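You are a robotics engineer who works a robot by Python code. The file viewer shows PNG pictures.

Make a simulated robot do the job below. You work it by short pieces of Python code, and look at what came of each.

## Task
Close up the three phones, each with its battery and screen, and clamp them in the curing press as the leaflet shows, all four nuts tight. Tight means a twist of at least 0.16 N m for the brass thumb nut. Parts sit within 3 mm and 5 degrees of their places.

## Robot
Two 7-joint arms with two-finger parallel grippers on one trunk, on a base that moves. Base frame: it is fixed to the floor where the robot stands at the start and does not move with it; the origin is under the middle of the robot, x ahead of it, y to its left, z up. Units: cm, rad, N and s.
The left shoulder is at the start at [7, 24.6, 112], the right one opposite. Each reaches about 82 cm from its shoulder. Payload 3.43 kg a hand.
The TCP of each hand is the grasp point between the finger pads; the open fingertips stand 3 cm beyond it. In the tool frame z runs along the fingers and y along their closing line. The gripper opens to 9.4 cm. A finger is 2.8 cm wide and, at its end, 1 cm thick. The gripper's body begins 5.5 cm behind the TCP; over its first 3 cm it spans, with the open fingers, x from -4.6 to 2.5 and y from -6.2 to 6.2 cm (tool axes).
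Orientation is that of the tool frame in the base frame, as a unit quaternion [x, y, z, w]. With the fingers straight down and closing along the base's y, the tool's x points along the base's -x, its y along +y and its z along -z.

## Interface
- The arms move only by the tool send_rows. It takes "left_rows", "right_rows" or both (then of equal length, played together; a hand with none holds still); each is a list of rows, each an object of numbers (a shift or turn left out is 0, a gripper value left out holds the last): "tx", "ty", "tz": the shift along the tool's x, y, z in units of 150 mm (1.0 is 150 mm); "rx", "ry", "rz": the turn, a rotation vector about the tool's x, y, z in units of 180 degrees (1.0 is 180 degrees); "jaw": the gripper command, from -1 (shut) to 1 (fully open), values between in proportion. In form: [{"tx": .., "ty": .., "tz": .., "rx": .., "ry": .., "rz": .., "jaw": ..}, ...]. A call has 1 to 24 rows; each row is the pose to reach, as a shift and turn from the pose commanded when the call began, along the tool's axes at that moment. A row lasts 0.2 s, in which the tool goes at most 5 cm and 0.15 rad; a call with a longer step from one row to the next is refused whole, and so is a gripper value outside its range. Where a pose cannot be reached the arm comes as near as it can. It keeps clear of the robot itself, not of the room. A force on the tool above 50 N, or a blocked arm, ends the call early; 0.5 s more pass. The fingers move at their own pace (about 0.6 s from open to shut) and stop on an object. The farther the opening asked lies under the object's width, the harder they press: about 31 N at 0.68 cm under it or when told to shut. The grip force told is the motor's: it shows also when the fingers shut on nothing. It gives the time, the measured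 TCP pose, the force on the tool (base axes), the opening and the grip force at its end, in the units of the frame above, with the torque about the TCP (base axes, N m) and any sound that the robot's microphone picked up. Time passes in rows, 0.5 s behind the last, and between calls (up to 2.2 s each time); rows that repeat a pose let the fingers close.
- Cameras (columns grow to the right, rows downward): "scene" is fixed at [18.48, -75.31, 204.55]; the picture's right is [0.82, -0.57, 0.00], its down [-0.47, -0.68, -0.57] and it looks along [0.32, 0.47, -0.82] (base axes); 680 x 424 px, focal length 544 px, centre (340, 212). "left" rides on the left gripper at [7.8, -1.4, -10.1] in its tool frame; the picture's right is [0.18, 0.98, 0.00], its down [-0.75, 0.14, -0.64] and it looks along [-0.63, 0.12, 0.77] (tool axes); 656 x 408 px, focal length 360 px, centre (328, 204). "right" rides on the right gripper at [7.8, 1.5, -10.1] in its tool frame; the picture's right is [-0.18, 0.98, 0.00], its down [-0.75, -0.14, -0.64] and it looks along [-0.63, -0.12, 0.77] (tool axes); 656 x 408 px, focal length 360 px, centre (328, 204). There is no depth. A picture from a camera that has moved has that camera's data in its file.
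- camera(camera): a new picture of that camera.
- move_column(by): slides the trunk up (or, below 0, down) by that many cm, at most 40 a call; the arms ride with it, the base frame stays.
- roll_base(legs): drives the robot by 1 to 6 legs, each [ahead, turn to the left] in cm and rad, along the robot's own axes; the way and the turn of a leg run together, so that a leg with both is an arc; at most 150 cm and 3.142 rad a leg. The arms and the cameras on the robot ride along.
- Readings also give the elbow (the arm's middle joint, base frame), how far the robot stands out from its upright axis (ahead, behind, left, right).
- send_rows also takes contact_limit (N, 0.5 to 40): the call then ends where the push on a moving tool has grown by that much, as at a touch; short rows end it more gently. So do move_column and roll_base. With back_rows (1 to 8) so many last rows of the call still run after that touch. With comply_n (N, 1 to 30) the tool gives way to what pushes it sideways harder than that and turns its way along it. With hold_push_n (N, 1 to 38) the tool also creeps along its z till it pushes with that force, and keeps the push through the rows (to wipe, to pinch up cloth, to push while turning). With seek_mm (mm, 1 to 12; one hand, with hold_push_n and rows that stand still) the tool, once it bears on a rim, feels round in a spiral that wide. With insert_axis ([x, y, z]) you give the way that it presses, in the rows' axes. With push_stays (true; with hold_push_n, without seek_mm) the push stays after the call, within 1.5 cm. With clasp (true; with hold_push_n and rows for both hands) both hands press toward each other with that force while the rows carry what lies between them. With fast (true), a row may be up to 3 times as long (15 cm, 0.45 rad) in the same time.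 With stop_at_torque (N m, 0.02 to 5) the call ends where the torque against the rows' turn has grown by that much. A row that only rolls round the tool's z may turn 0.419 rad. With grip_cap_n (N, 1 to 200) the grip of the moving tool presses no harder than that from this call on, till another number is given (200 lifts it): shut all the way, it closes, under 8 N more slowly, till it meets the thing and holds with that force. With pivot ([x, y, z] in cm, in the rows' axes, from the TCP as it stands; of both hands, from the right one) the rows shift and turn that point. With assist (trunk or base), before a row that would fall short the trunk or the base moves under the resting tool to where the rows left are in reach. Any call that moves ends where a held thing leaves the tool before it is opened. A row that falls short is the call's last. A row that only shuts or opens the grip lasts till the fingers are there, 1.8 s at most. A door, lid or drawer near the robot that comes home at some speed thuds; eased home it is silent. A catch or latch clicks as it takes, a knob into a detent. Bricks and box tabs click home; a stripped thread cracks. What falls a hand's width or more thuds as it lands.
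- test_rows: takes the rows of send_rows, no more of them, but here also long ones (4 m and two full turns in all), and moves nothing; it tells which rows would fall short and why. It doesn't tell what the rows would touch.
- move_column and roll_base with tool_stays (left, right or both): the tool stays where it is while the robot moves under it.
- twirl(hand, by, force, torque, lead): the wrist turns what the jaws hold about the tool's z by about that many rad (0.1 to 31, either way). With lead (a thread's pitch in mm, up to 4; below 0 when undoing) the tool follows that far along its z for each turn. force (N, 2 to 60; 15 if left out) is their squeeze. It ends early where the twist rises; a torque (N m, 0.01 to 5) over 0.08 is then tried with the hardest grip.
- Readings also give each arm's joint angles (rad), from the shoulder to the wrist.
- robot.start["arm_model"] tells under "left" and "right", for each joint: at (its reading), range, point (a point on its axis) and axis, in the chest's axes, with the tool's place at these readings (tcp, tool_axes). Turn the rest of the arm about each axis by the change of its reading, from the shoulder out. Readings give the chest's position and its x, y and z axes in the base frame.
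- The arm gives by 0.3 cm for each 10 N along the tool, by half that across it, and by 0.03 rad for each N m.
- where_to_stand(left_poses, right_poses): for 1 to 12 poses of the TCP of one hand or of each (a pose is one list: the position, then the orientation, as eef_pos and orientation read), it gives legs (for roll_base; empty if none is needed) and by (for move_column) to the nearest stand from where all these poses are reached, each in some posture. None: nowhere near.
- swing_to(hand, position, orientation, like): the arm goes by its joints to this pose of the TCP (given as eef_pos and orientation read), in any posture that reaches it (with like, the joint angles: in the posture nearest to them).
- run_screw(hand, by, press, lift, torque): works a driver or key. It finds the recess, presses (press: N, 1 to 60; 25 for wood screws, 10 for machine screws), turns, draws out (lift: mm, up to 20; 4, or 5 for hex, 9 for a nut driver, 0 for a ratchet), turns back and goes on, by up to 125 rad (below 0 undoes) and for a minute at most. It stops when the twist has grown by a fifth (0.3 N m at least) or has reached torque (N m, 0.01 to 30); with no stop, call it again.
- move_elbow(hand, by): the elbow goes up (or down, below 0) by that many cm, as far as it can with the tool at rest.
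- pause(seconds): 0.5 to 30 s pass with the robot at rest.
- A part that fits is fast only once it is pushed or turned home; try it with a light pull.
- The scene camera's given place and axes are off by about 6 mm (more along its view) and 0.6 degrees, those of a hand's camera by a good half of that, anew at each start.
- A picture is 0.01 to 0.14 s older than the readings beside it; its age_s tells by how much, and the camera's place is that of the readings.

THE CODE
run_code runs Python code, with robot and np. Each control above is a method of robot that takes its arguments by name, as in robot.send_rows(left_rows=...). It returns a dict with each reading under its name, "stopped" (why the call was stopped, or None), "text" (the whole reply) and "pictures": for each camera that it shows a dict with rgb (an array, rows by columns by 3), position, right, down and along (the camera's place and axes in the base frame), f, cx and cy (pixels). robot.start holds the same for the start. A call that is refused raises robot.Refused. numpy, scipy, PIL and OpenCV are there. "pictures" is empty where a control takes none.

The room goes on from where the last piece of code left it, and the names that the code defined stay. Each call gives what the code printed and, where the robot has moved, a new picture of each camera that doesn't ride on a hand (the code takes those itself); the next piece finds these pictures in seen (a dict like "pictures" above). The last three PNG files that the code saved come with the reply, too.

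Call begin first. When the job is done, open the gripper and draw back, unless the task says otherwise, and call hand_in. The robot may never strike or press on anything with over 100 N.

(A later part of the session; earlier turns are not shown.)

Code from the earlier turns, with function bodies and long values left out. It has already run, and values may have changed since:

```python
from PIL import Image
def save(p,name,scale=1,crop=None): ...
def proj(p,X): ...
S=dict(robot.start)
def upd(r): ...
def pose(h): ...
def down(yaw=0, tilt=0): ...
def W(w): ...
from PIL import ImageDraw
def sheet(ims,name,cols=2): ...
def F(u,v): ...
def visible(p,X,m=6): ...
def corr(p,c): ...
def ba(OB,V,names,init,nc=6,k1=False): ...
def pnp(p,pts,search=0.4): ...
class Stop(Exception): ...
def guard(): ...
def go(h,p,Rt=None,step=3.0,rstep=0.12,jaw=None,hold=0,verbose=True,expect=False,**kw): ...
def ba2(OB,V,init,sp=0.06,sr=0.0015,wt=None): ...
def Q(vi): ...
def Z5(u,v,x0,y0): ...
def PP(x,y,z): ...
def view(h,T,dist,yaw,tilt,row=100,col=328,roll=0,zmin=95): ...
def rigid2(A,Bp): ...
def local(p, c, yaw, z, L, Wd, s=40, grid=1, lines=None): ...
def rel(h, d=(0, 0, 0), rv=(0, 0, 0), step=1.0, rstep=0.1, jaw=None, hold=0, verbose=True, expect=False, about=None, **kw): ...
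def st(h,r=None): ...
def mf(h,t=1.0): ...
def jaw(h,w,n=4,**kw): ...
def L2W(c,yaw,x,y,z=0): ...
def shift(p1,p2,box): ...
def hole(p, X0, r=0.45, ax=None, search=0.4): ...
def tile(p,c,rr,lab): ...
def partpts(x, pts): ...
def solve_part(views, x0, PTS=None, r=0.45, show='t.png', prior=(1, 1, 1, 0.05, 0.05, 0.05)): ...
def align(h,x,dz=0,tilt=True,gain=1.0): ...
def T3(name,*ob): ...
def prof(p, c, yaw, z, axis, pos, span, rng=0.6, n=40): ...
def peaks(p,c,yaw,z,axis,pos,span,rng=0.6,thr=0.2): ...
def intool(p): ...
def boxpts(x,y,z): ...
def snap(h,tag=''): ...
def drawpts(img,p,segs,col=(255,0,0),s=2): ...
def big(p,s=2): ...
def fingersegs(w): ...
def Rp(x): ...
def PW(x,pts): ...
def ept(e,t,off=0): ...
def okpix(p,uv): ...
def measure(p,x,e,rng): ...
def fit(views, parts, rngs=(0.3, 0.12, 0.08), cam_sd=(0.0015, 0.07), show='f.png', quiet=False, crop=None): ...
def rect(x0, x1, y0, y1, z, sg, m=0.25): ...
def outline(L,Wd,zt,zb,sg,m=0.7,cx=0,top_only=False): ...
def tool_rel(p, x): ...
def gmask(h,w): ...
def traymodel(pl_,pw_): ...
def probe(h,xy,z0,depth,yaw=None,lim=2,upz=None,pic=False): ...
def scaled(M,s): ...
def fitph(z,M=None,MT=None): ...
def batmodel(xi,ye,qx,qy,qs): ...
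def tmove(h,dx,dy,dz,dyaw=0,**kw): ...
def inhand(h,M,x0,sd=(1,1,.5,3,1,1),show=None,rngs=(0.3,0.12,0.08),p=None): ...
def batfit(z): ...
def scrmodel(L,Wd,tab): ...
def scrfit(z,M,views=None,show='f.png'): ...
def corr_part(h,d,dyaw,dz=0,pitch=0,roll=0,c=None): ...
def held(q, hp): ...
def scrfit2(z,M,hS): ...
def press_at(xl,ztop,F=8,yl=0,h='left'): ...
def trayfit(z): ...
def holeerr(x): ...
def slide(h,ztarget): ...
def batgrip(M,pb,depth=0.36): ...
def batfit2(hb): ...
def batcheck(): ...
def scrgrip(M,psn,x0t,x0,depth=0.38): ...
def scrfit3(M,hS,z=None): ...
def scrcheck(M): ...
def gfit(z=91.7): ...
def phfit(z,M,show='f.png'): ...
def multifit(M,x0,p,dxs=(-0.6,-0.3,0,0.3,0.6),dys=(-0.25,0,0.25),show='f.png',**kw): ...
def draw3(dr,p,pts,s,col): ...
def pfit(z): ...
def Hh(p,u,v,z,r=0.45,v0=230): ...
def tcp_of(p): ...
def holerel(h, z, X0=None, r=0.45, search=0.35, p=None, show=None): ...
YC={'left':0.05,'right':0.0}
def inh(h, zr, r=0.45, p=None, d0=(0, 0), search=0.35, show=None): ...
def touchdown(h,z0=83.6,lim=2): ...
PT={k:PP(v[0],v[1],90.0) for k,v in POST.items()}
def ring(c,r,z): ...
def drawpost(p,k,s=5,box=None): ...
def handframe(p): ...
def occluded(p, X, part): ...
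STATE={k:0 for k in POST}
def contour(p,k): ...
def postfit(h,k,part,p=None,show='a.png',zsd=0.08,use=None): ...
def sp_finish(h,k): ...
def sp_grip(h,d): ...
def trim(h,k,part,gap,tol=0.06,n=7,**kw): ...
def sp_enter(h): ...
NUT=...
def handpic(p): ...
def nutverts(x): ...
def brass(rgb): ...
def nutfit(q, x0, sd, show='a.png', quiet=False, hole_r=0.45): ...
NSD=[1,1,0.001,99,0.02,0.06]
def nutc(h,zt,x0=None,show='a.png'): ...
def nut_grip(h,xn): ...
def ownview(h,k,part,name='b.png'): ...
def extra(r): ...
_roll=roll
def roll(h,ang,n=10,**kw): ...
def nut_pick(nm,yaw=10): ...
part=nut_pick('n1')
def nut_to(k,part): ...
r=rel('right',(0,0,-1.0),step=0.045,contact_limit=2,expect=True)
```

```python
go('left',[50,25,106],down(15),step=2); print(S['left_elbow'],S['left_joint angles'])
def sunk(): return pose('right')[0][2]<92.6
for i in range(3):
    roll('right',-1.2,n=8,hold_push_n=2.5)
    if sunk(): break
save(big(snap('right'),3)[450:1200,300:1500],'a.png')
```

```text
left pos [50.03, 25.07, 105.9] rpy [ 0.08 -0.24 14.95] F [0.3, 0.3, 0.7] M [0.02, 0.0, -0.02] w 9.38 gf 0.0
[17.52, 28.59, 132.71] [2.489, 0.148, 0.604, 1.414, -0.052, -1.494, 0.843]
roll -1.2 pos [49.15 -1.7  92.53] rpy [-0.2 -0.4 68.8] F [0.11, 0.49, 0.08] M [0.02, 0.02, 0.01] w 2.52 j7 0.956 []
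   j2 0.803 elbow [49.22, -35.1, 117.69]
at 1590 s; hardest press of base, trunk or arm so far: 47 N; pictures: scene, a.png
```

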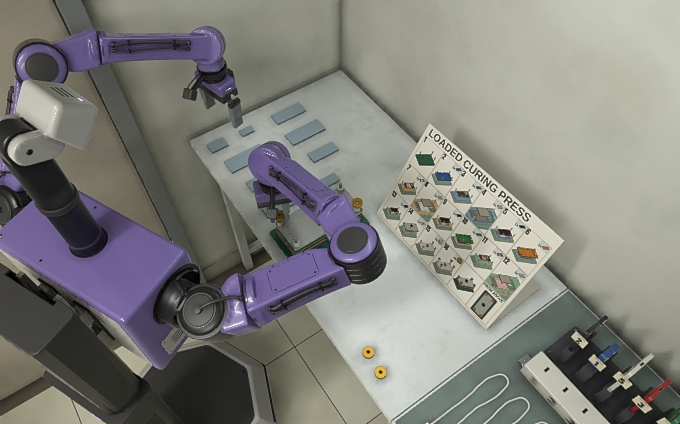

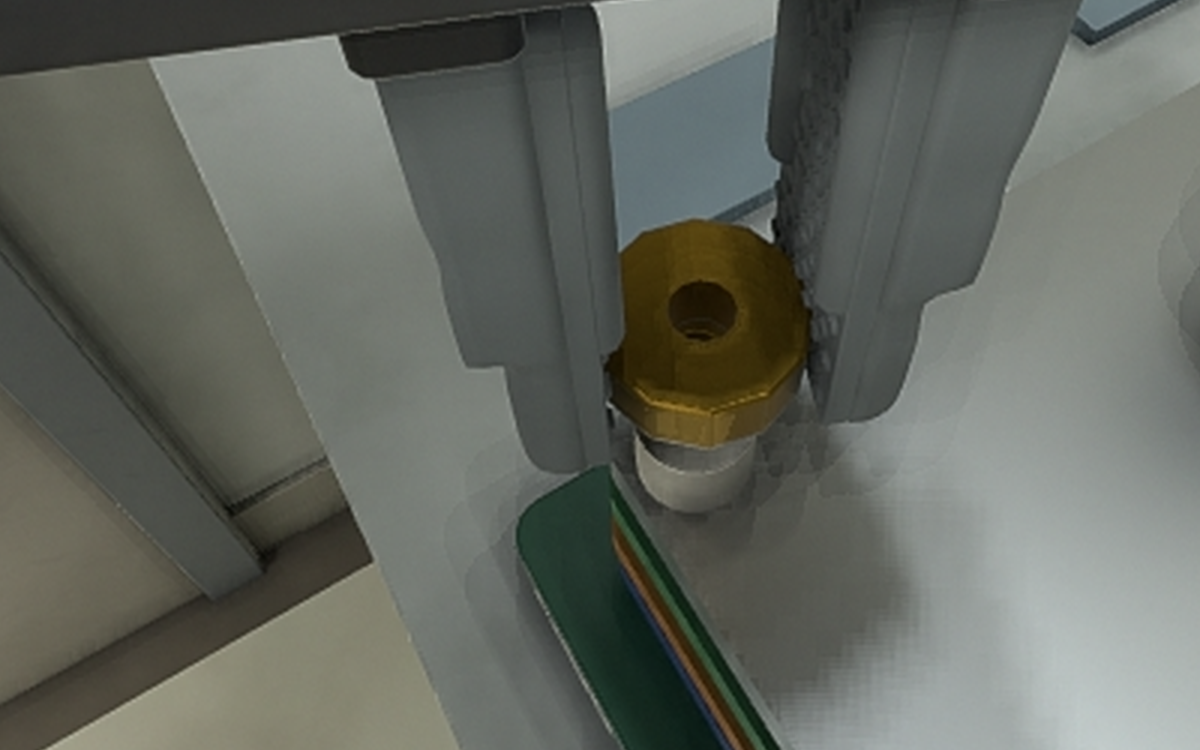

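```python
r=rel('right',(0,0,-1.1),step=0.05,contact_limit=2.5,expect=True); print(mf('right',1),S['right_moment'])
for i in range(2): roll('right',-1.3,n=7,hold_push_n=2)
save(big(snap('right'),3)[450:1200,300:1500],'a.png')
for i in range(3): roll('right',1.2,n=7,hold_push_n=3)
save(big(snap('right'),3)[450:1200,300:1500],'b.png')
```

```text
['stopped in row 9 (right hand): the force on the tool changed by as much as was asked; the commanded pose now l']
right pos [49.19, -1.91, 92.22] rpy [-0.1  -0.35 68.65] F [0.5, 0.7, -1.0] M [0.02, -0.01, -0.04] w 2.52 gf 12.7
[ 0.97  2.06 -1.39] [0.06, -0.01, -0.01]
roll -1.3 pos [49.09 -1.87 91.87] rpy [ -0.3   0.1 142.9] F [-1.63, -0.2, 0.52] M [-0.02, 0.03, -0.25] w 2.68 j7 -0.293 []
   j2 0.826 elbow [49.56, -35.15, 115.77]
roll -1.3 pos [49.08 -1.8  91.87] rpy [  -0.     0.3 -142.4] F [0.08, -0.25, 0.48] M [-0.03, -0.02, 0.0] w 2.61 j7 -1.555 []
   j2 0.84 elbow [49.89, -35.39, 113.62]
roll 1.2 pos [48.96 -1.93 91.72] rpy [ -0.2  -0.1 149. ] F [0.74, -1.09, 1.91] M [-0.02, 0.03, 0.08] w 2.56 j7 -0.456 []
   j2 0.799 elbow [48.99, -34.83, 117.74]
roll 1.2 pos [48.97 -1.92 91.7 ] rpy [ 0.  -0.2 80.2] F [0.32, 0.13, 2.88] M [-0.02, -0.01, 0.03] w 2.54 j7 0.621 []
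   j2 0.698 elbow [47.81, -33.22, 122.96]
roll 1.2 pos [48.99 -1.93 91.67] rpy [ 0.1 -0.  11.4] F [0.71, -0.12, 1.85] M [-0.02, 0.0, -0.01] w 2.54 j7 1.613 []
   j2 0.506 elbow [44.63, -29.8, 129.08]
at 1604 s; hardest press of base, trunk or arm so far: 47 N; pictures: scene, a.png, b.png
```

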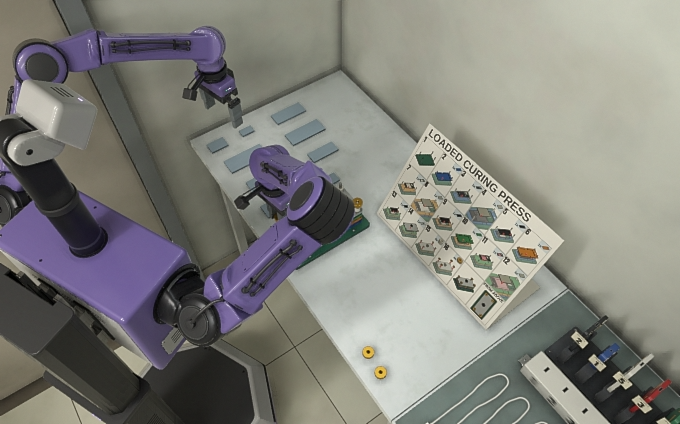

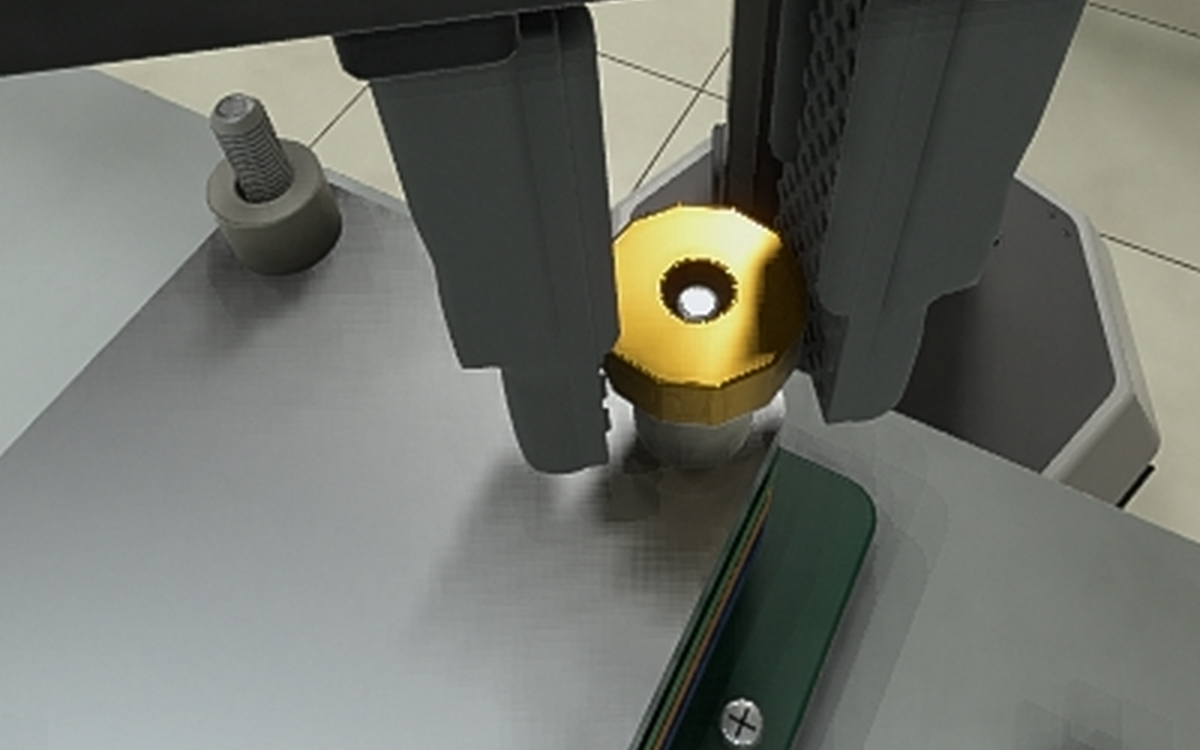

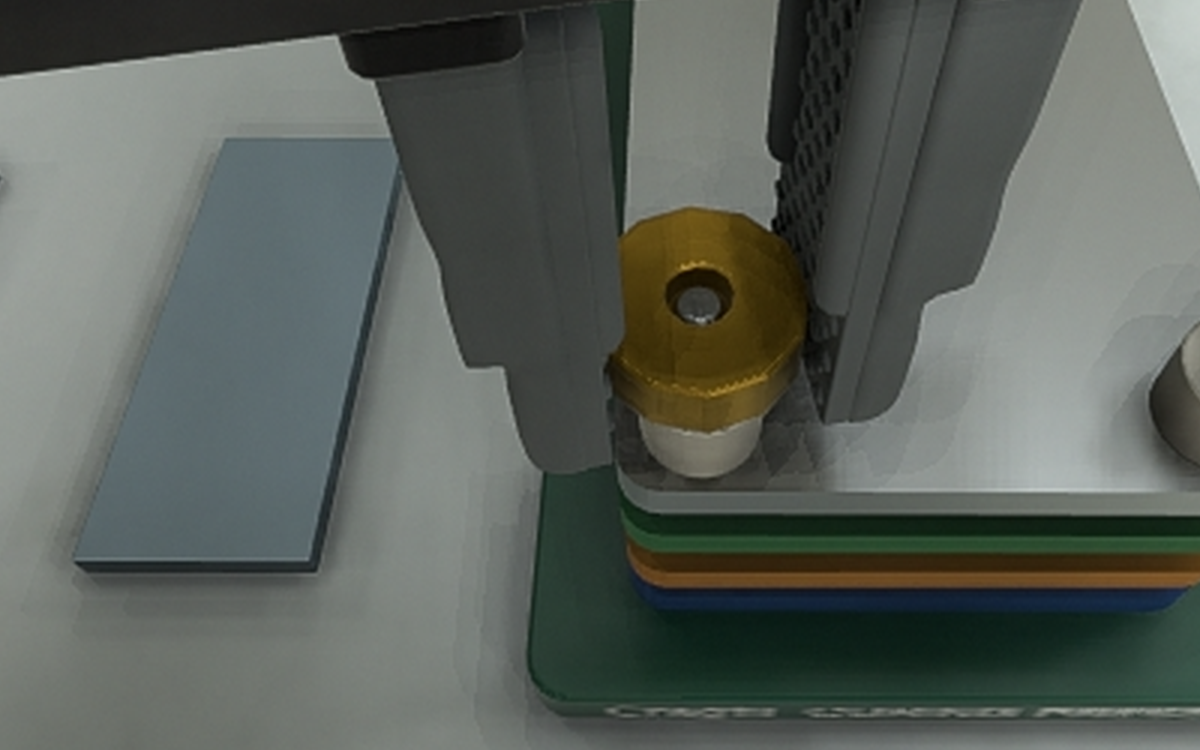

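```python
jaw('right',3.9,n=4)
roll('right',-2.0,n=8,pre=0)
zt=89.9-pose('right')[0][2]
xn=nutc('right',zt)
print(mf('right',0.5))
```

```text
right pos [49.05, -1.87, 91.59] rpy [ 0.13  0.1  11.36] F [0.0, 0.6, -0.8] M [-0.04, 0.02, 0.0] w 3.95 gf 0.0
roll -2.0 pos [49.11 -1.92 91.51] rpy [ -0.1  -0.2 126.5] F [-0.02, 0.11, 0.03] M [-0.01, 0.02, 0.01] w 3.95 j7 -0.143 []
   j2 0.735 elbow [48.61, -33.68, 121.05]
nut [ 0.158  0.093 -1.61  13.556  1.401  0.94 ] inl 0.76 | hole [0.168 0.088] 0.438 0.017
[ 0.52 -0.05 -0.09]
at 1608 s; hardest press of base, trunk or arm so far: 47 N; pictures: scene, a.png
```

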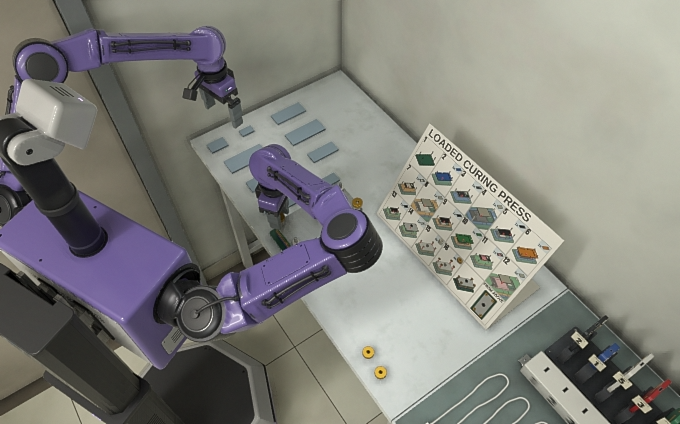

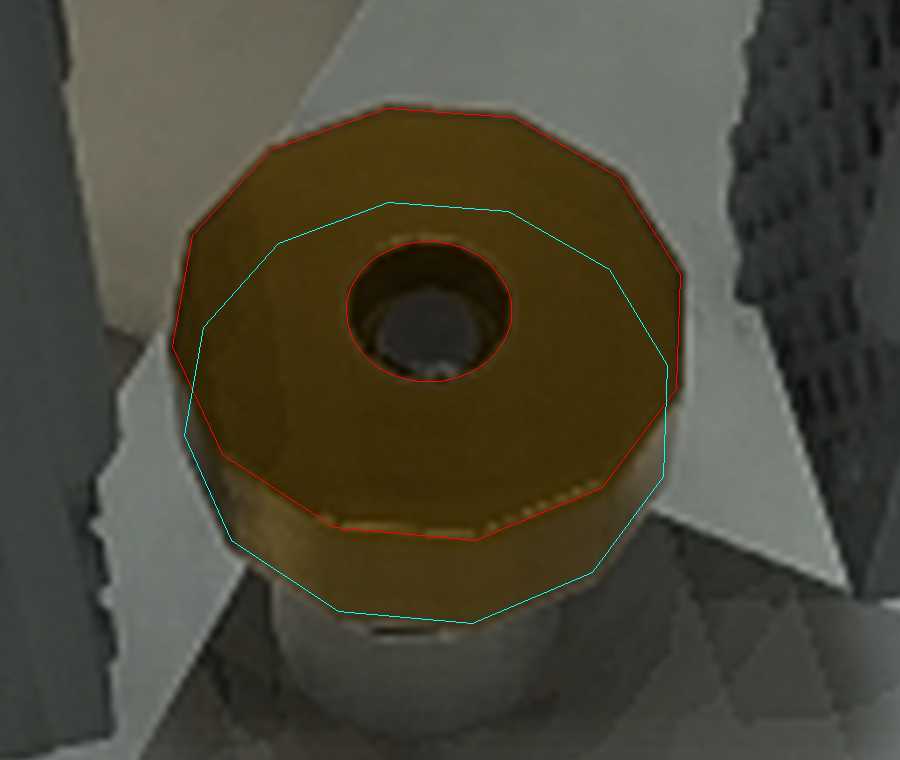

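```python
rel('right',(0,0,1.5),step=0.3,contact_limit=3,verbose=False); rel('right',(0,0,5),step=1.5,verbose=False)
go('right',[50,-10,100],down(90),step=2,jaw=1,verbose=False)
v1=view('right',[58.5,-5.7,88.5],33,90,-42,row=115,zmin=92); st('right'); print(S['right_joint angles'])
save(big(v1),'a.png')
def postcrop(p,k,S_=8,zs=(86.92,88.32,90.0),rs=(0.88,0.88,0.3)):
    I=Image.fromarray(big(p,S_)); dr=ImageDraw.Draw(I)
    for z,r_ in zip(zs,rs): draw3(dr,p,ring(PT[k],r_,z),S_,'red')
    u,v=proj(p,[*PT[k][:2],88.8]); X,Y=(655.5-u)*S_,(407.5-v)*S_; return np.array(I.crop((int(X)-280,int(Y)-280,int(X)+280,int(Y)+280)))
sheet([postcrop(v1,k) for k in('NL','FL','NR','FR')],'b.png',2)
```

```text
right pos [56.91, -23.65, 98.82] rpy [ -0.29 -41.77  89.85] F [-0.2, -0.5, 0.1] M [-0.01, 0.0, 0.01] w 9.38 gf 0.1
[2.56, 2.011, 0.852, 2.115, -0.686, -1.756, -0.293]
at 1615 s; hardest press of base, trunk or arm so far: 47 N; pictures: scene, a.png, b.png
```

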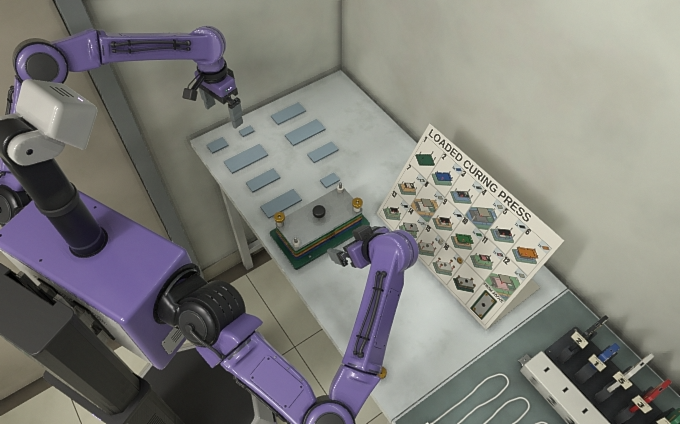

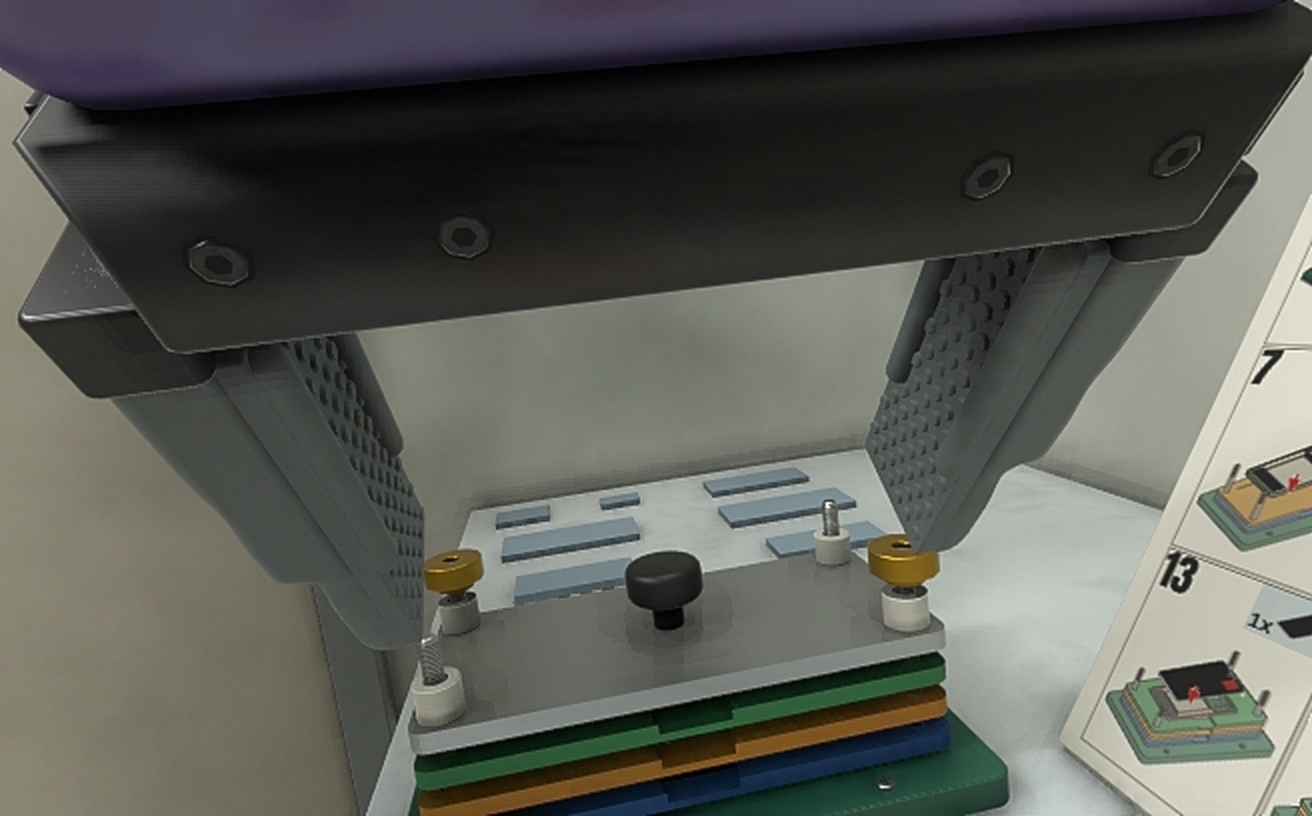

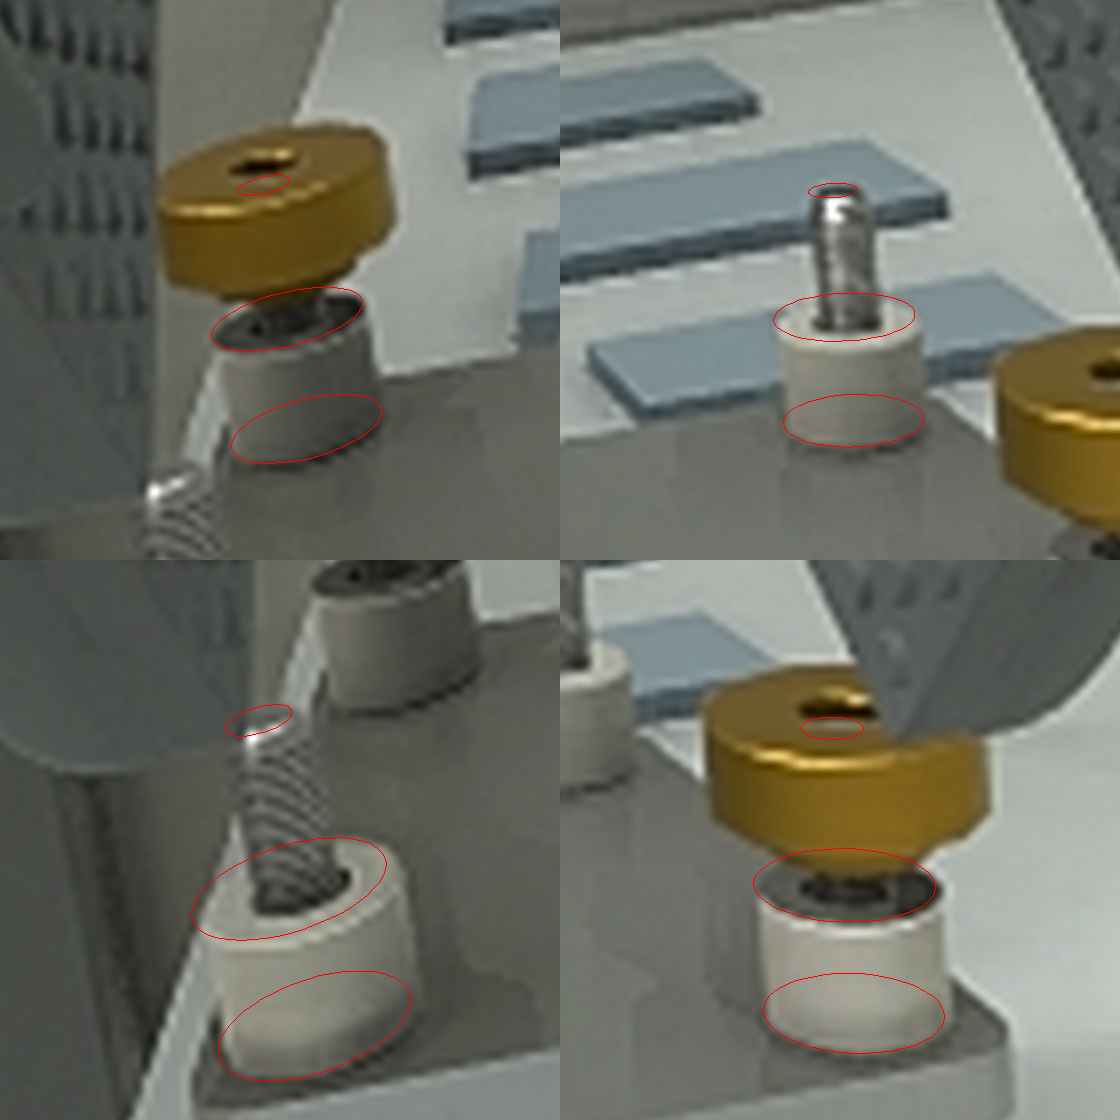

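```python
ZN=-1.57; NSD=[1,1,0.001,99,0.02,0.06]
def nutc(h,zt,x0=None,show='a.png'):
    q=handpic(snap(h)); x=nutfit(q,[0,0,zt,0,1.38,0.92] if x0 is None else [x0[0],x0[1],zt,x0[3],1.38,0.92],NSD,show=show,hole_r=0.43)
    c,rr,eh=hole(q,x[:3],0.43,search=0.08); x[:2]=(x[:2]+c[:2])/2; return x
def nut_pick(nm,yaw=10):
    h='right'; N=NUT[nm]
    go(h,[N[0],N[1],92],down(yaw),step=2.5,jaw=W(4.2),verbose=False)
    go(h,[N[0],N[1],85.2],down(yaw),step=1.2,hold=3,contact_limit=4); print(S['right_joint angles'])
    c,d=holerel(h,81.5,r=0.43,search=0.6)
    xn=nutfit(handpic(holerel.p),[d[0],d[1],d[2],0,1.38,0.92],NSD,show=None,hole_r=0.43)
    tmove(h,xn[0],xn[1]-YC[h],0,xn[3],hold=2,verbose=False)
    touchdown(h); xn=nutc(h,ZN)
    for i in range(4):
        if abs(xn[0])<0.05 and abs(xn[1]-YC[h])<0.12 and abs(xn[3])<1.5: break
        rel(h,(0,0,0.3),verbose=False); tmove(h,xn[0]*0.7,(xn[1]-YC[h])*0.7,0,xn[3],hold=2,verbose=False); touchdown(h); xn=nutc(h,ZN)
    jaw(h,0,n=8,grip_cap_n=15); assert 2.5<S[h+'_gripper_width']<3.0
    rel(h,(0,0,0.8),step=0.2,hold=1,verbose=False); x=nutc(h,ZN,xn); c=inh(h,ZN,r=0.43,d0=x[:2],search=0.1)
    return (((x[0]+c[0])/2,np.clip(c[1],-0.02,0.02),ZN),1.39,1.4)
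NUT['n2']=np.array([49.05,-40.85]); NUT['n3']=np.array([48.6,-46.3])
go('right',[54,-34,98],down(30),step=2.5,verbose=False)
part=nut_pick('n2',yaw=5); print(part)
```

```text
right pos [48.94, -41.02, 85.36] rpy [-0.24 -0.22  5.16] F [0.4, 0.0, 0.8] M [-0.01, -0.01, 0.0] w 4.21 gf 0.1
[2.117, 2.354, 1.033, 2.309, -1.199, -2.143, 1.127]
hole [ 49.185 -40.75   81.5  ] r 0.435 e 0.029 rel [ 0.182  0.292 -3.88 ]
nut [  0.159   0.311  -3.88  -13.262   1.373   0.901] inl 0.75 | hole [0.179 0.308] 0.436 0.027
['stopped in row 16 (right hand): the force on the tool changed by as much as was asked; the commanded pose now ']
touch [49.06, -40.52, 82.85] [-0.1   0.19  0.51]
nut [ 0.044 -0.105 -1.57   0.119  1.367  0.957] inl 0.76 | hole [ 0.05  -0.108] 0.431 0.023
right pos [49.05, -40.57, 82.85] rpy [-0.34 -0.02 -8.15] F [0.3, 0.7, 0.4] M [0.01, -0.01, 0.01] w 2.71 gf 14.4
nut [ 0.087  0.001 -1.57   0.303  1.331  1.097] inl 0.58 | hole [0.058 0.021] 0.43 0.042
in hand [ 0.061  0.023 -1.57 ] r 0.432 e 0.041
((np.float64(0.0667901470871866), np.float64(0.02), -1.57), 1.39, 1.4)
at 1633 s; hardest press of base, trunk or arm so far: 47 N; pictures: scene, a.png
```

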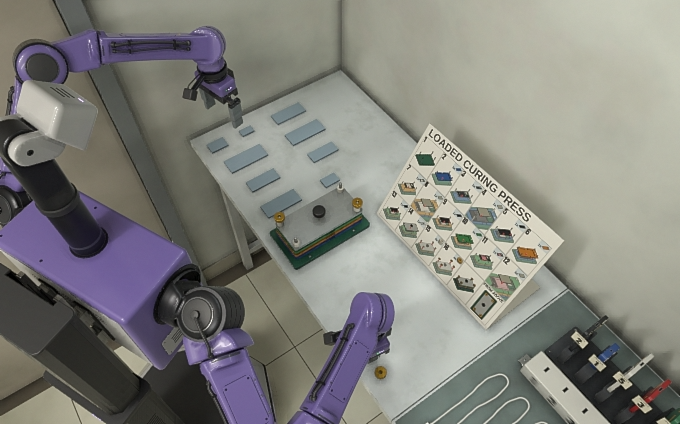

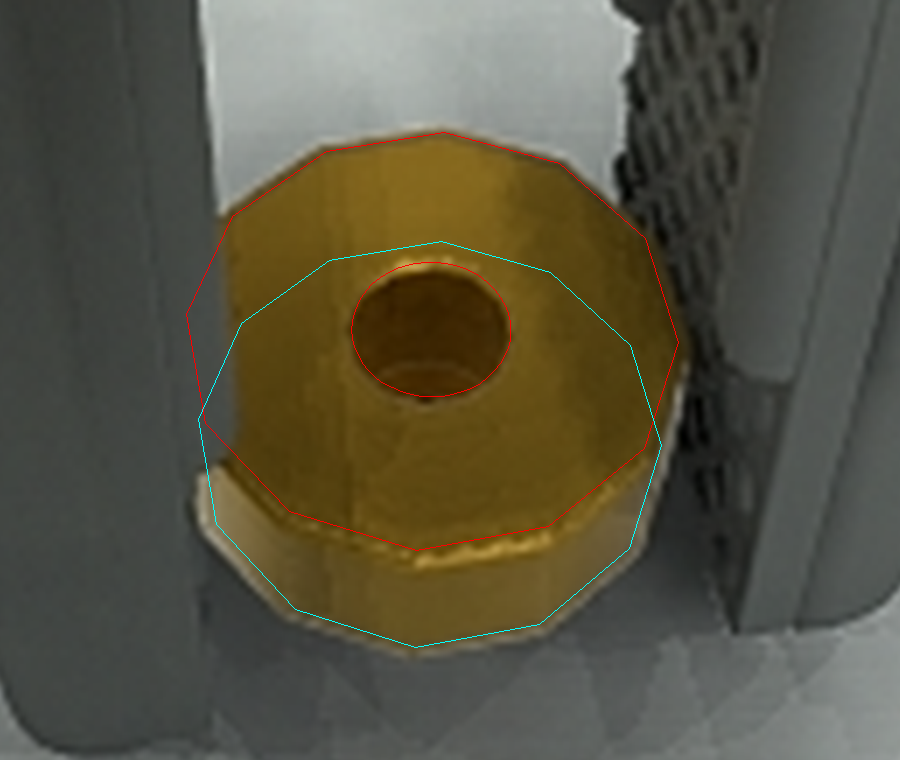

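```python
STATE['FR']=2; STATE['NL']=2; ZT={'FR':90.19,'NL':90.26}
part=((0.05,0.01,ZN),1.39,1.4)
def nbpos(p,nb):
    x=nutfit(p,[PT[nb][0],PT[nb][1],ZT[nb]+0.04,0,1.38,0.92],NSD,show='f.png',hole_r=0.43,quiet=True)
    c,rr,e=hole(p,x[:3],0.43,search=0.08); print('  nb',np.round(x[:2]-PT[nb][:2],3),np.round(c[:2]-PT[nb][:2],3)); return (x[:2]+c[:2])/2-PT[nb][:2]
def nboff(k,nb,part,bias):
    p=snap('right'); d=nbpos(p,nb)+bias; t,Rl=handframe(p); top=PT[k]+[d[0],d[1],0.04]
    off=t+Rl.apply(np.array(part[0])-[0,0,part[2]])-top; print('off',np.round(off,3)); return off
def nut_to2(k,nb,part):
    p=pose('right')[0]
    go('right',[p[0]+1,p[1]+1,91],down(5),step=2,verbose=False)
    go('right',[(p[0]+PT[k][0])/2,-25,97.5],down(0),step=2,verbose=False)
    go('right',[PT[k][0],PT[k][1],97.5],down(0),step=2.5,hold=3); print(S['right_joint angles'])
    p=snap('right'); off,relp=postfit('right',k,part,p=p,use=[k],show='a.png',zsd=0.02); t,Rl=handframe(p)
    d=(t+Rl.apply(relp)-PT[k])[:2]; bias=d-nbpos(p,nb); print('bias',bias)
    rel('right',(-off[0],-off[1],0.7-off[2]),step=0.4,hold=3,contact_limit=2); return bias
def trim2(k,nb,part,bias,gap=0.3,tol=0.045,n=5):
    off=nboff(k,nb,part,bias)
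    for i in range(n):
        if np.hypot(*off[:2])<tol and abs(off[2]-gap)<0.17: break
        e=-off[:2]; m=np.abs(e); stp=np.where(m>0.15,e*0.75,np.where(m>0.035,np.sign(e)*np.maximum(0.02,m*0.4),0))
        dz=gap-off[2]; dz=dz if abs(dz)>0.15 else 0
        rel('right',(stp[0],stp[1],dz),step=0.2,hold=3,verbose=False); off=nboff(k,nb,part,bias)
    return off
bias=nut_to2('NR','NL',part)
off=trim2('NR','NL',part,bias*0.6)
```

```text
right pos [48.97, -9.61, 97.45] rpy [-0.34 -0.11  0.23] F [0.5, -1.1, -0.8] M [0.02, 0.03, -0.01] w 2.71 gf 13.8
[1.918, 1.115, 1.391, 2.253, -0.749, -1.93, 2.194]
shift [-0.16 -0.09  0.05] score 0.62 n 46 post in hand [ 0.14  0.17 -7.54] part bottom - post top [-0.106 -0.132  4.571]
  nb [-0.16  -0.062] [-0.164 -0.072]
bias [ 0.002 -0.023]
right pos [49.27, -9.28, 93.66] rpy [-0.34 -0.11  0.23] F [0.4, -1.0, -0.4] M [0.0, -0.02, -0.02] w 2.71 gf 14.2
  nb [ 0.015 -0.017] [0.028 0.015]
off [0.058 0.126 0.75 ]
  nb [0.001 0.042] [0.034 0.073]
off [0.242 0.093 0.242]
  nb [-0.043  0.036] [-0.012  0.059]
off [0.001 0.057 0.151]
  nb [-0.048  0.025] [-0.021  0.045]
off [0.    0.061 0.152]
  nb [-0.047  0.034] [-0.035  0.044]
off [0.007 0.067 0.152]
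  nb [-0.038 -0.084] [-0.014 -0.062]
off [-0.012 -0.017  0.203]
at 1647 s; hardest press of base, trunk or arm so far: 47 N; pictures: scene, a.png, f.png
```

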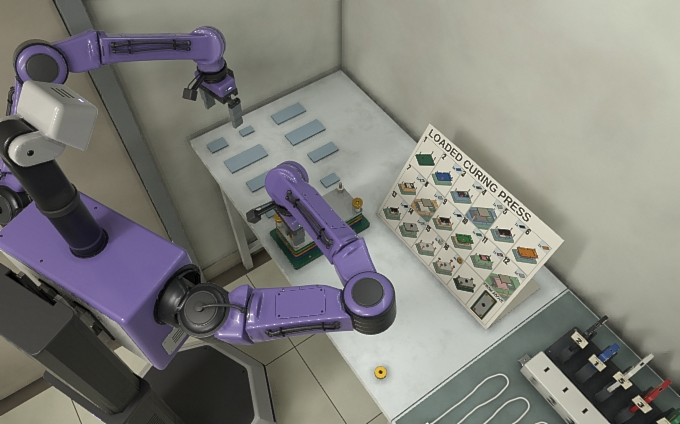

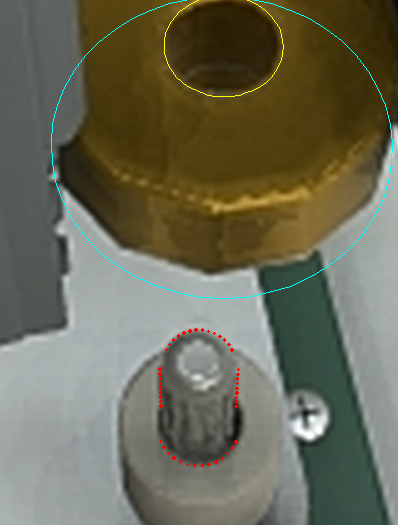

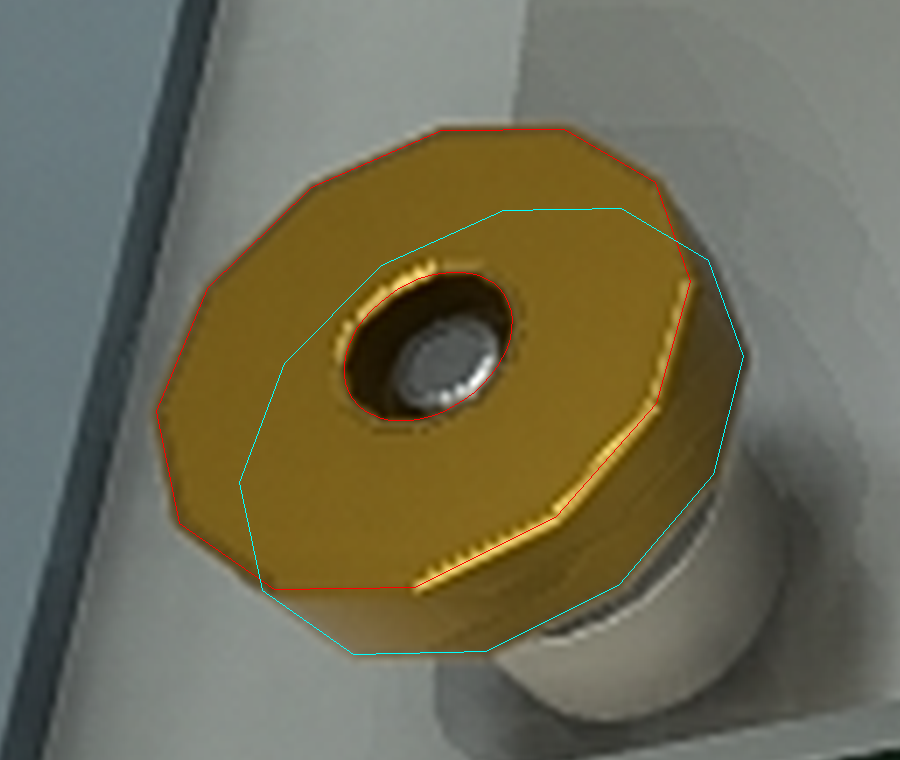

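```python
r=rel('right',(0,0,-0.7),step=0.035,contact_limit=2,expect=True); print(mf('right',1),S['right_moment'])
if sunk():
    r=rel('right',(0,0,-1.0),step=0.05,contact_limit=2.5,expect=True); print(mf('right',1),S['right_moment'])
save(big(snap('right'),3)[450:1200,300:1500],'a.png')
```

```text
right pos [49.06, -9.54, 92.68] rpy [-0.23 -0.23  0.23] F [0.5, 0.7, 0.2] M [0.0, -0.06, 0.02] w 2.71 gf 13.8
[ 1.19  0.95 -0.22] [0.05, -0.04, 0.0]
at 1652 s; hardest press of base, trunk or arm so far: 47 N; pictures: scene, a.png
```

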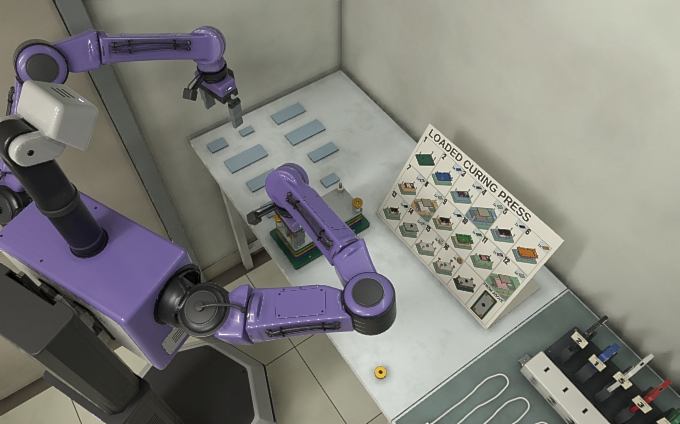

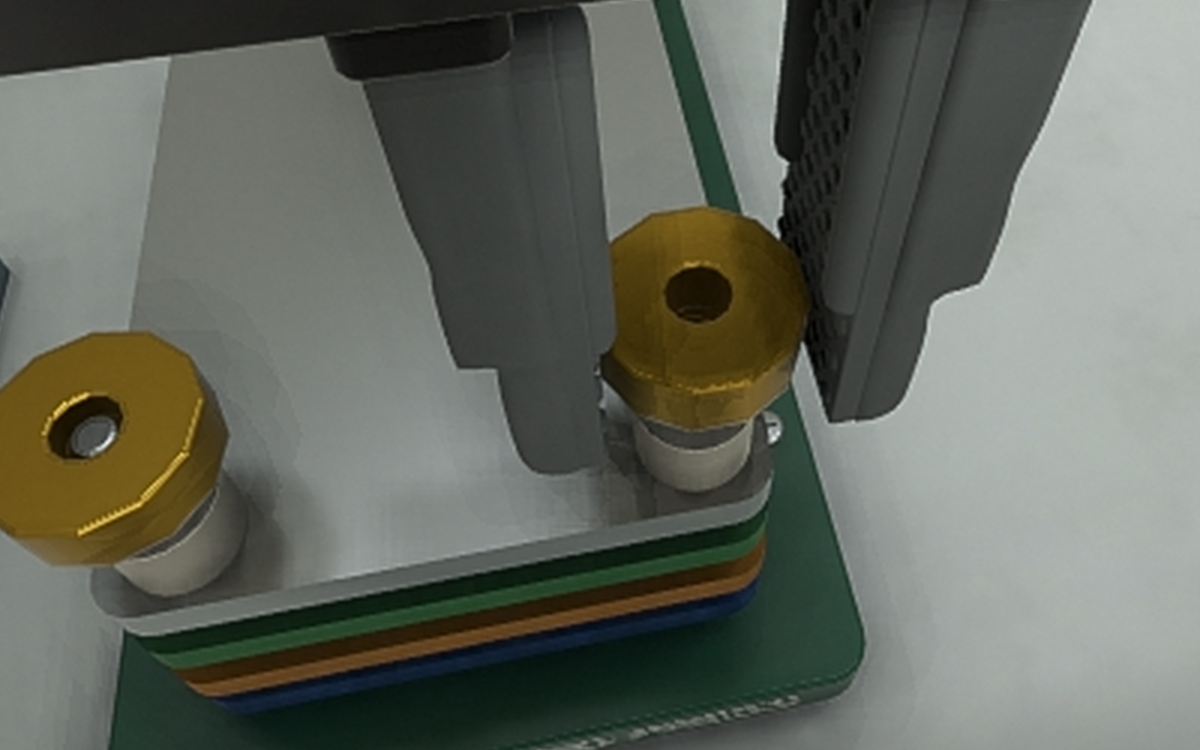

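```python
def nut_start():
    rel('right',(0.02,0.02,-0.15),hold=1,verbose=False)
    r=roll('right',-2.6,n=13,pre=0,stop_at_torque=0.12)
    r=rel('right',(0,0,-1.0),step=0.05,contact_limit=3.5,expect=True); print(mf('right',0.7),S['right_moment'])
    roll('right',0,n=2,hold_push_n=3)
    while S['right_joint angles'][6]<0.9: roll('right',1.0,n=6,hold_push_n=3)
    save(big(snap('right'),3)[450:1200,300:1500],'a.png')
nut_start()
```

```text
roll -2.6 pos [49.09 -9.6  92.41] rpy [ -0.1   0.4 149.1] F [2.44, -0.13, 0.15] M [0.03, -0.06, 0.01] w 2.71 j7 -0.382 []
   j2 1.129 elbow [46.54, -42.91, 110.51]
['stopped in row 12 (right hand): the force on the tool changed by as much as was asked; the commanded pose now ']
right pos [49.25, -9.42, 91.84] rpy [  0.05   0.25 148.9 ] F [-0.3, 0.5, -0.3] M [-0.02, -0.02, -0.02] w 2.71 gf 13.9
[ 0.4  -1.06  0.63] [-0.02, -0.01, -0.04]
roll 0 pos [49.25 -9.42 91.84] rpy [ -0.1   0.4 148.9] F [2.0, -2.04, 2.29] M [-0.06, 0.0, 0.02] w 2.71 j7 -0.386 []
   j2 1.127 elbow [46.49, -43.13, 110.13]
roll 1.0 pos [49.22 -9.42 91.81] rpy [-0.6  0.3 91.6] F [2.67, -1.62, 2.71] M [-0.09, 0.01, 0.02] w 2.71 j7 0.569 []
   j2 1.122 elbow [46.21, -43.07, 112.51]
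roll 1.0 pos [49.12 -9.48 91.74] rpy [-0.5 -0.2 34.3] F [-0.01, -0.16, 1.86] M [-0.01, -0.01, 0.0] w 2.71 j7 1.517 []
   j2 1.105 elbow [46.35, -42.25, 114.7]
at 1665 s; hardest press of base, trunk or arm so far: 47 N; pictures: scene, a.png
```

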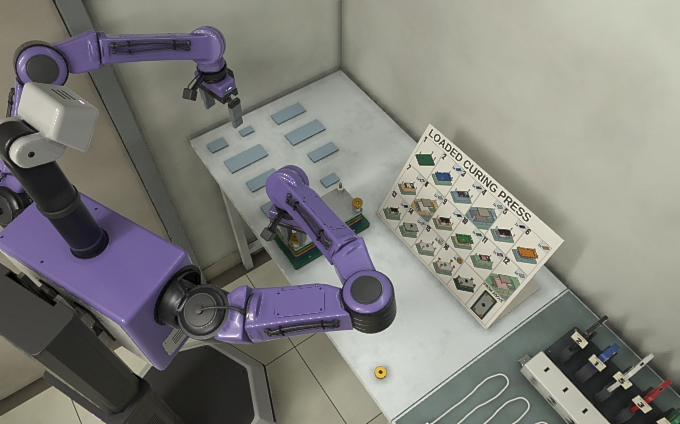

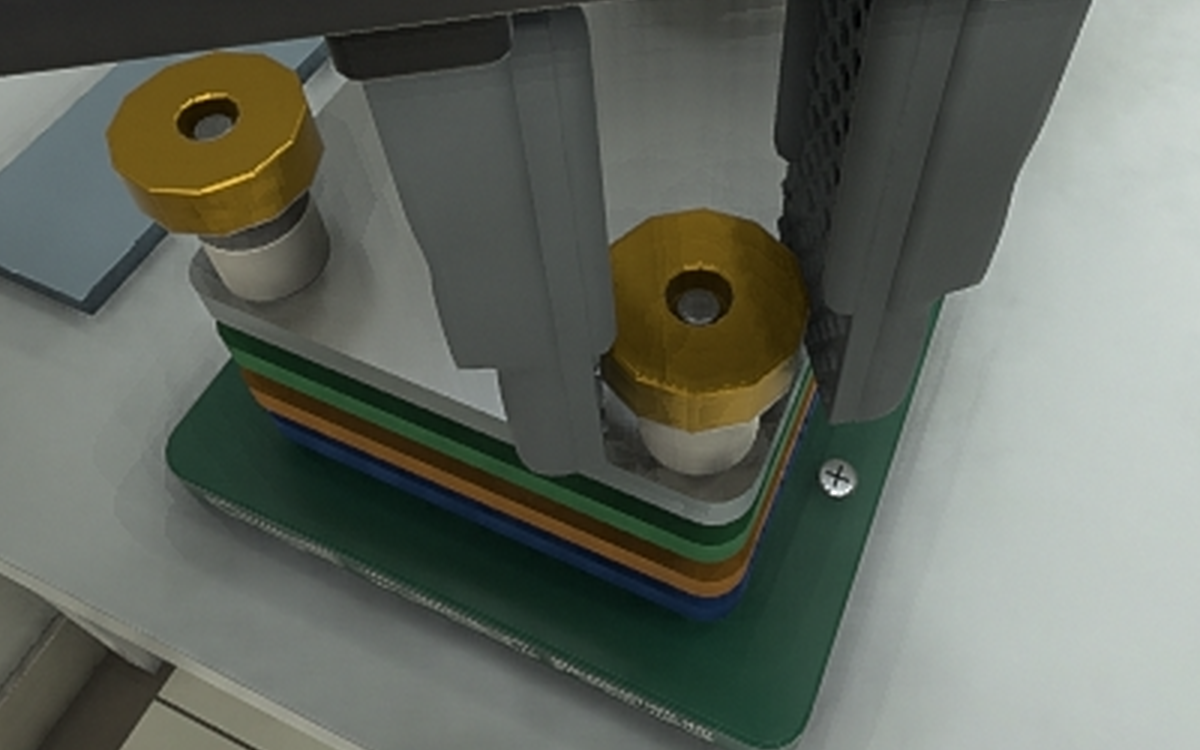

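```python
jaw('right',3.9,n=4); STATE['NR']=2; ZT['NR']=90.24
rel('right',(0,0,1.5),step=0.3,contact_limit=3,verbose=False); rel('right',(0,0,4.5),step=1.5,verbose=False)
go('right',[50,-30,97],down(10),step=2.5,verbose=False)
part=nut_pick('n3',yaw=5); print(part)
```

```text
right pos [49.04, -9.43, 91.69] rpy [-0.36 -0.01 34.3 ] F [0.5, 0.2, 0.6] M [-0.04, 0.01, 0.0] w 3.94 gf 0.0
right pos [48.54, -46.12, 85.23] rpy [-0.23  0.01  4.81] F [-0.5, -0.1, -0.2] M [-0.03, 0.01, 0.0] w 4.23 gf 0.0
[2.089, 2.424, 1.133, 2.22, -1.175, -2.162, 0.967]
hole [ 48.713 -46.164  81.5  ] r 0.432 e 0.03 rel [ 0.04   0.11  -3.742]
nut [ 0.038  0.129 -3.742  0.581  1.361  0.923] inl 0.77 | hole [0.042 0.126] 0.433 0.029
['stopped in row 20 (right hand): the force on the tool changed by as much as was asked; the commanded pose now ']
touch [48.67, -46.11, 82.98] [-0.84  0.12  0.56]
nut [-0.003  0.083 -1.57   0.121  1.374  0.928] inl 0.76 | hole [0.007 0.081] 0.431 0.029
right pos [48.75, -46.09, 82.99] rpy [-0.11  0.12  5.27] F [-1.3, -0.3, 0.5] M [0.04, -0.03, -0.02] w 2.63 gf 14.5
nut [-0.056  0.018 -1.57  -0.354  1.362  0.973] inl 0.63 | hole [-0.055  0.024] 0.437 0.05
in hand [-0.057  0.021 -1.57 ] r 0.434 e 0.052
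((np.float64(-0.056061677723180325), np.float64(0.02), -1.57), 1.39, 1.4)
at 1687 s; hardest press of base, trunk or arm so far: 47 N; pictures: scene, a.png
```

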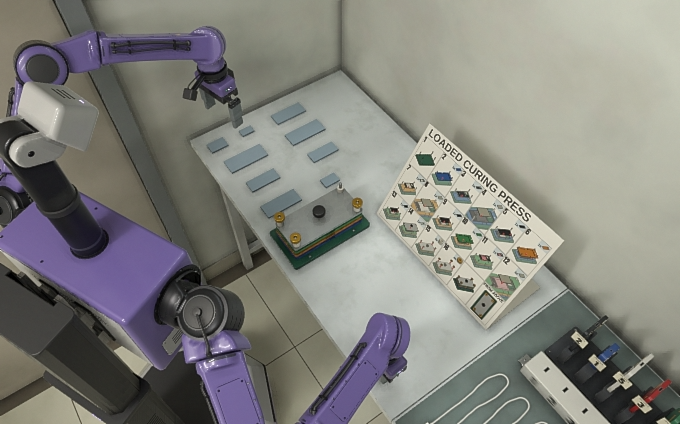

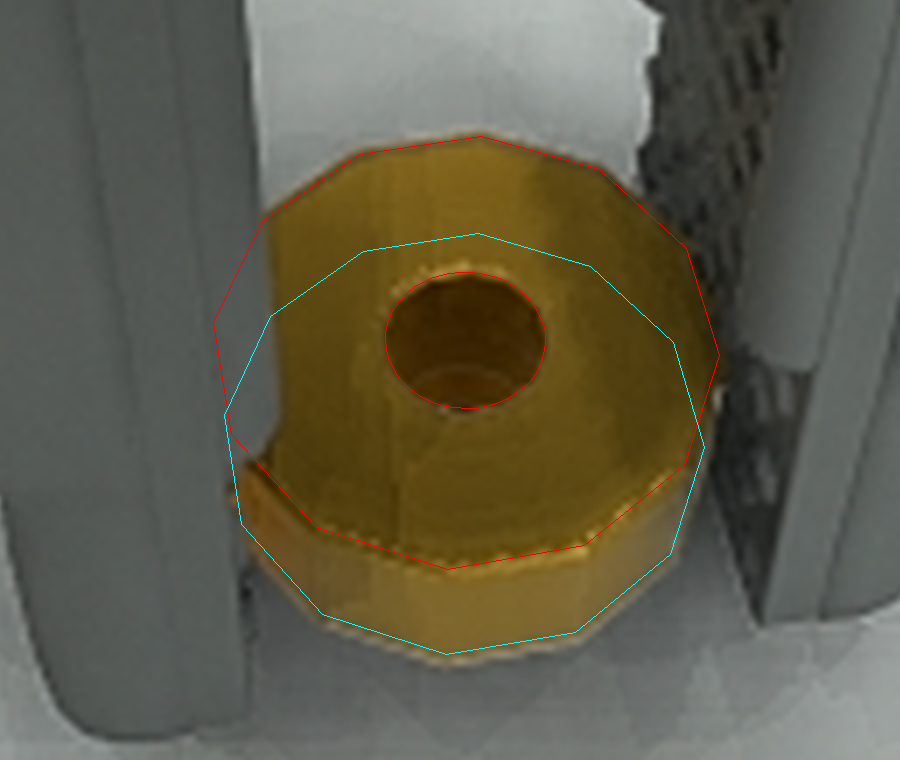

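```python
part=((-0.05,0.01,ZN),1.39,1.4)
bias=nut_to2('FL','FR',part)
off=trim2('FL','FR',part,bias*0.6)
assert np.hypot(*off[:2])<0.08
r=rel('right',(0,0,-off[2]-0.45),step=0.035,contact_limit=2,expect=True); print(mf('right',1),S['right_moment'],S['right_joint angles'])
save(big(snap('right'),3)[450:1200,500:1700],'a.png')
```

```text
right pos [68.12, -2.06, 97.5] rpy [0.   0.11 0.11] F [-0.2, 0.8, -0.6] M [-0.02, 0.01, -0.01] w 2.63 gf 15.0
[1.73, 0.672, 1.487, 1.346, -0.805, -1.974, 1.763]
shift [0.03 0.06 0.05] score 0.49 n 46 post in hand [-0.22  0.35 -7.57] part bottom - post top [ 0.172 -0.331  4.598]
  nb [0.103 0.009] [ 0.149 -0.019]
bias [-0.096  0.065]
right pos [68.15, -1.61, 93.53] rpy [-0.11  0.11  0.11] F [0.2, 0.7, -0.2] M [-0.02, -0.02, -0.03] w 2.63 gf 14.9
  nb [0.011 0.036] [ 0.05 -0.  ]
off [0.079 0.088 0.691]
  nb [0.02  0.089] [0.062 0.057]
off [ 0.071 -0.023  0.088]
  nb [0.027 0.043] [0.063 0.013]
off [0.057 0.043 0.471]
  nb [ 0.006 -0.016] [ 0.043 -0.045]
off [ 0.048 -0.027  0.239]
  nb [ 0.01  -0.029] [ 0.049 -0.061]
off [ 0.044 -0.013  0.24 ]
  nb [ 0.007 -0.027] [ 0.047 -0.055]
off [ 0.047 -0.018  0.241]
['stopped in row 17 (right hand): the force on the tool changed by as much as was asked; the commanded pose now ']
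right pos [67.98, -1.74, 92.78] rpy [-0.11  0.11  0.11] F [0.0, -0.6, -0.5] M [-0.01, -0.03, 0.0] w 2.63 gf 15.3
[ 0.69 -0.28 -0.77] [-0.02, 0.01, 0.0] [1.627, 0.675, 1.508, 1.361, -0.918, -1.887, 1.733]
at 1707 s; hardest press of base, trunk or arm so far: 47 N; pictures: scene, f.png, a.png
```

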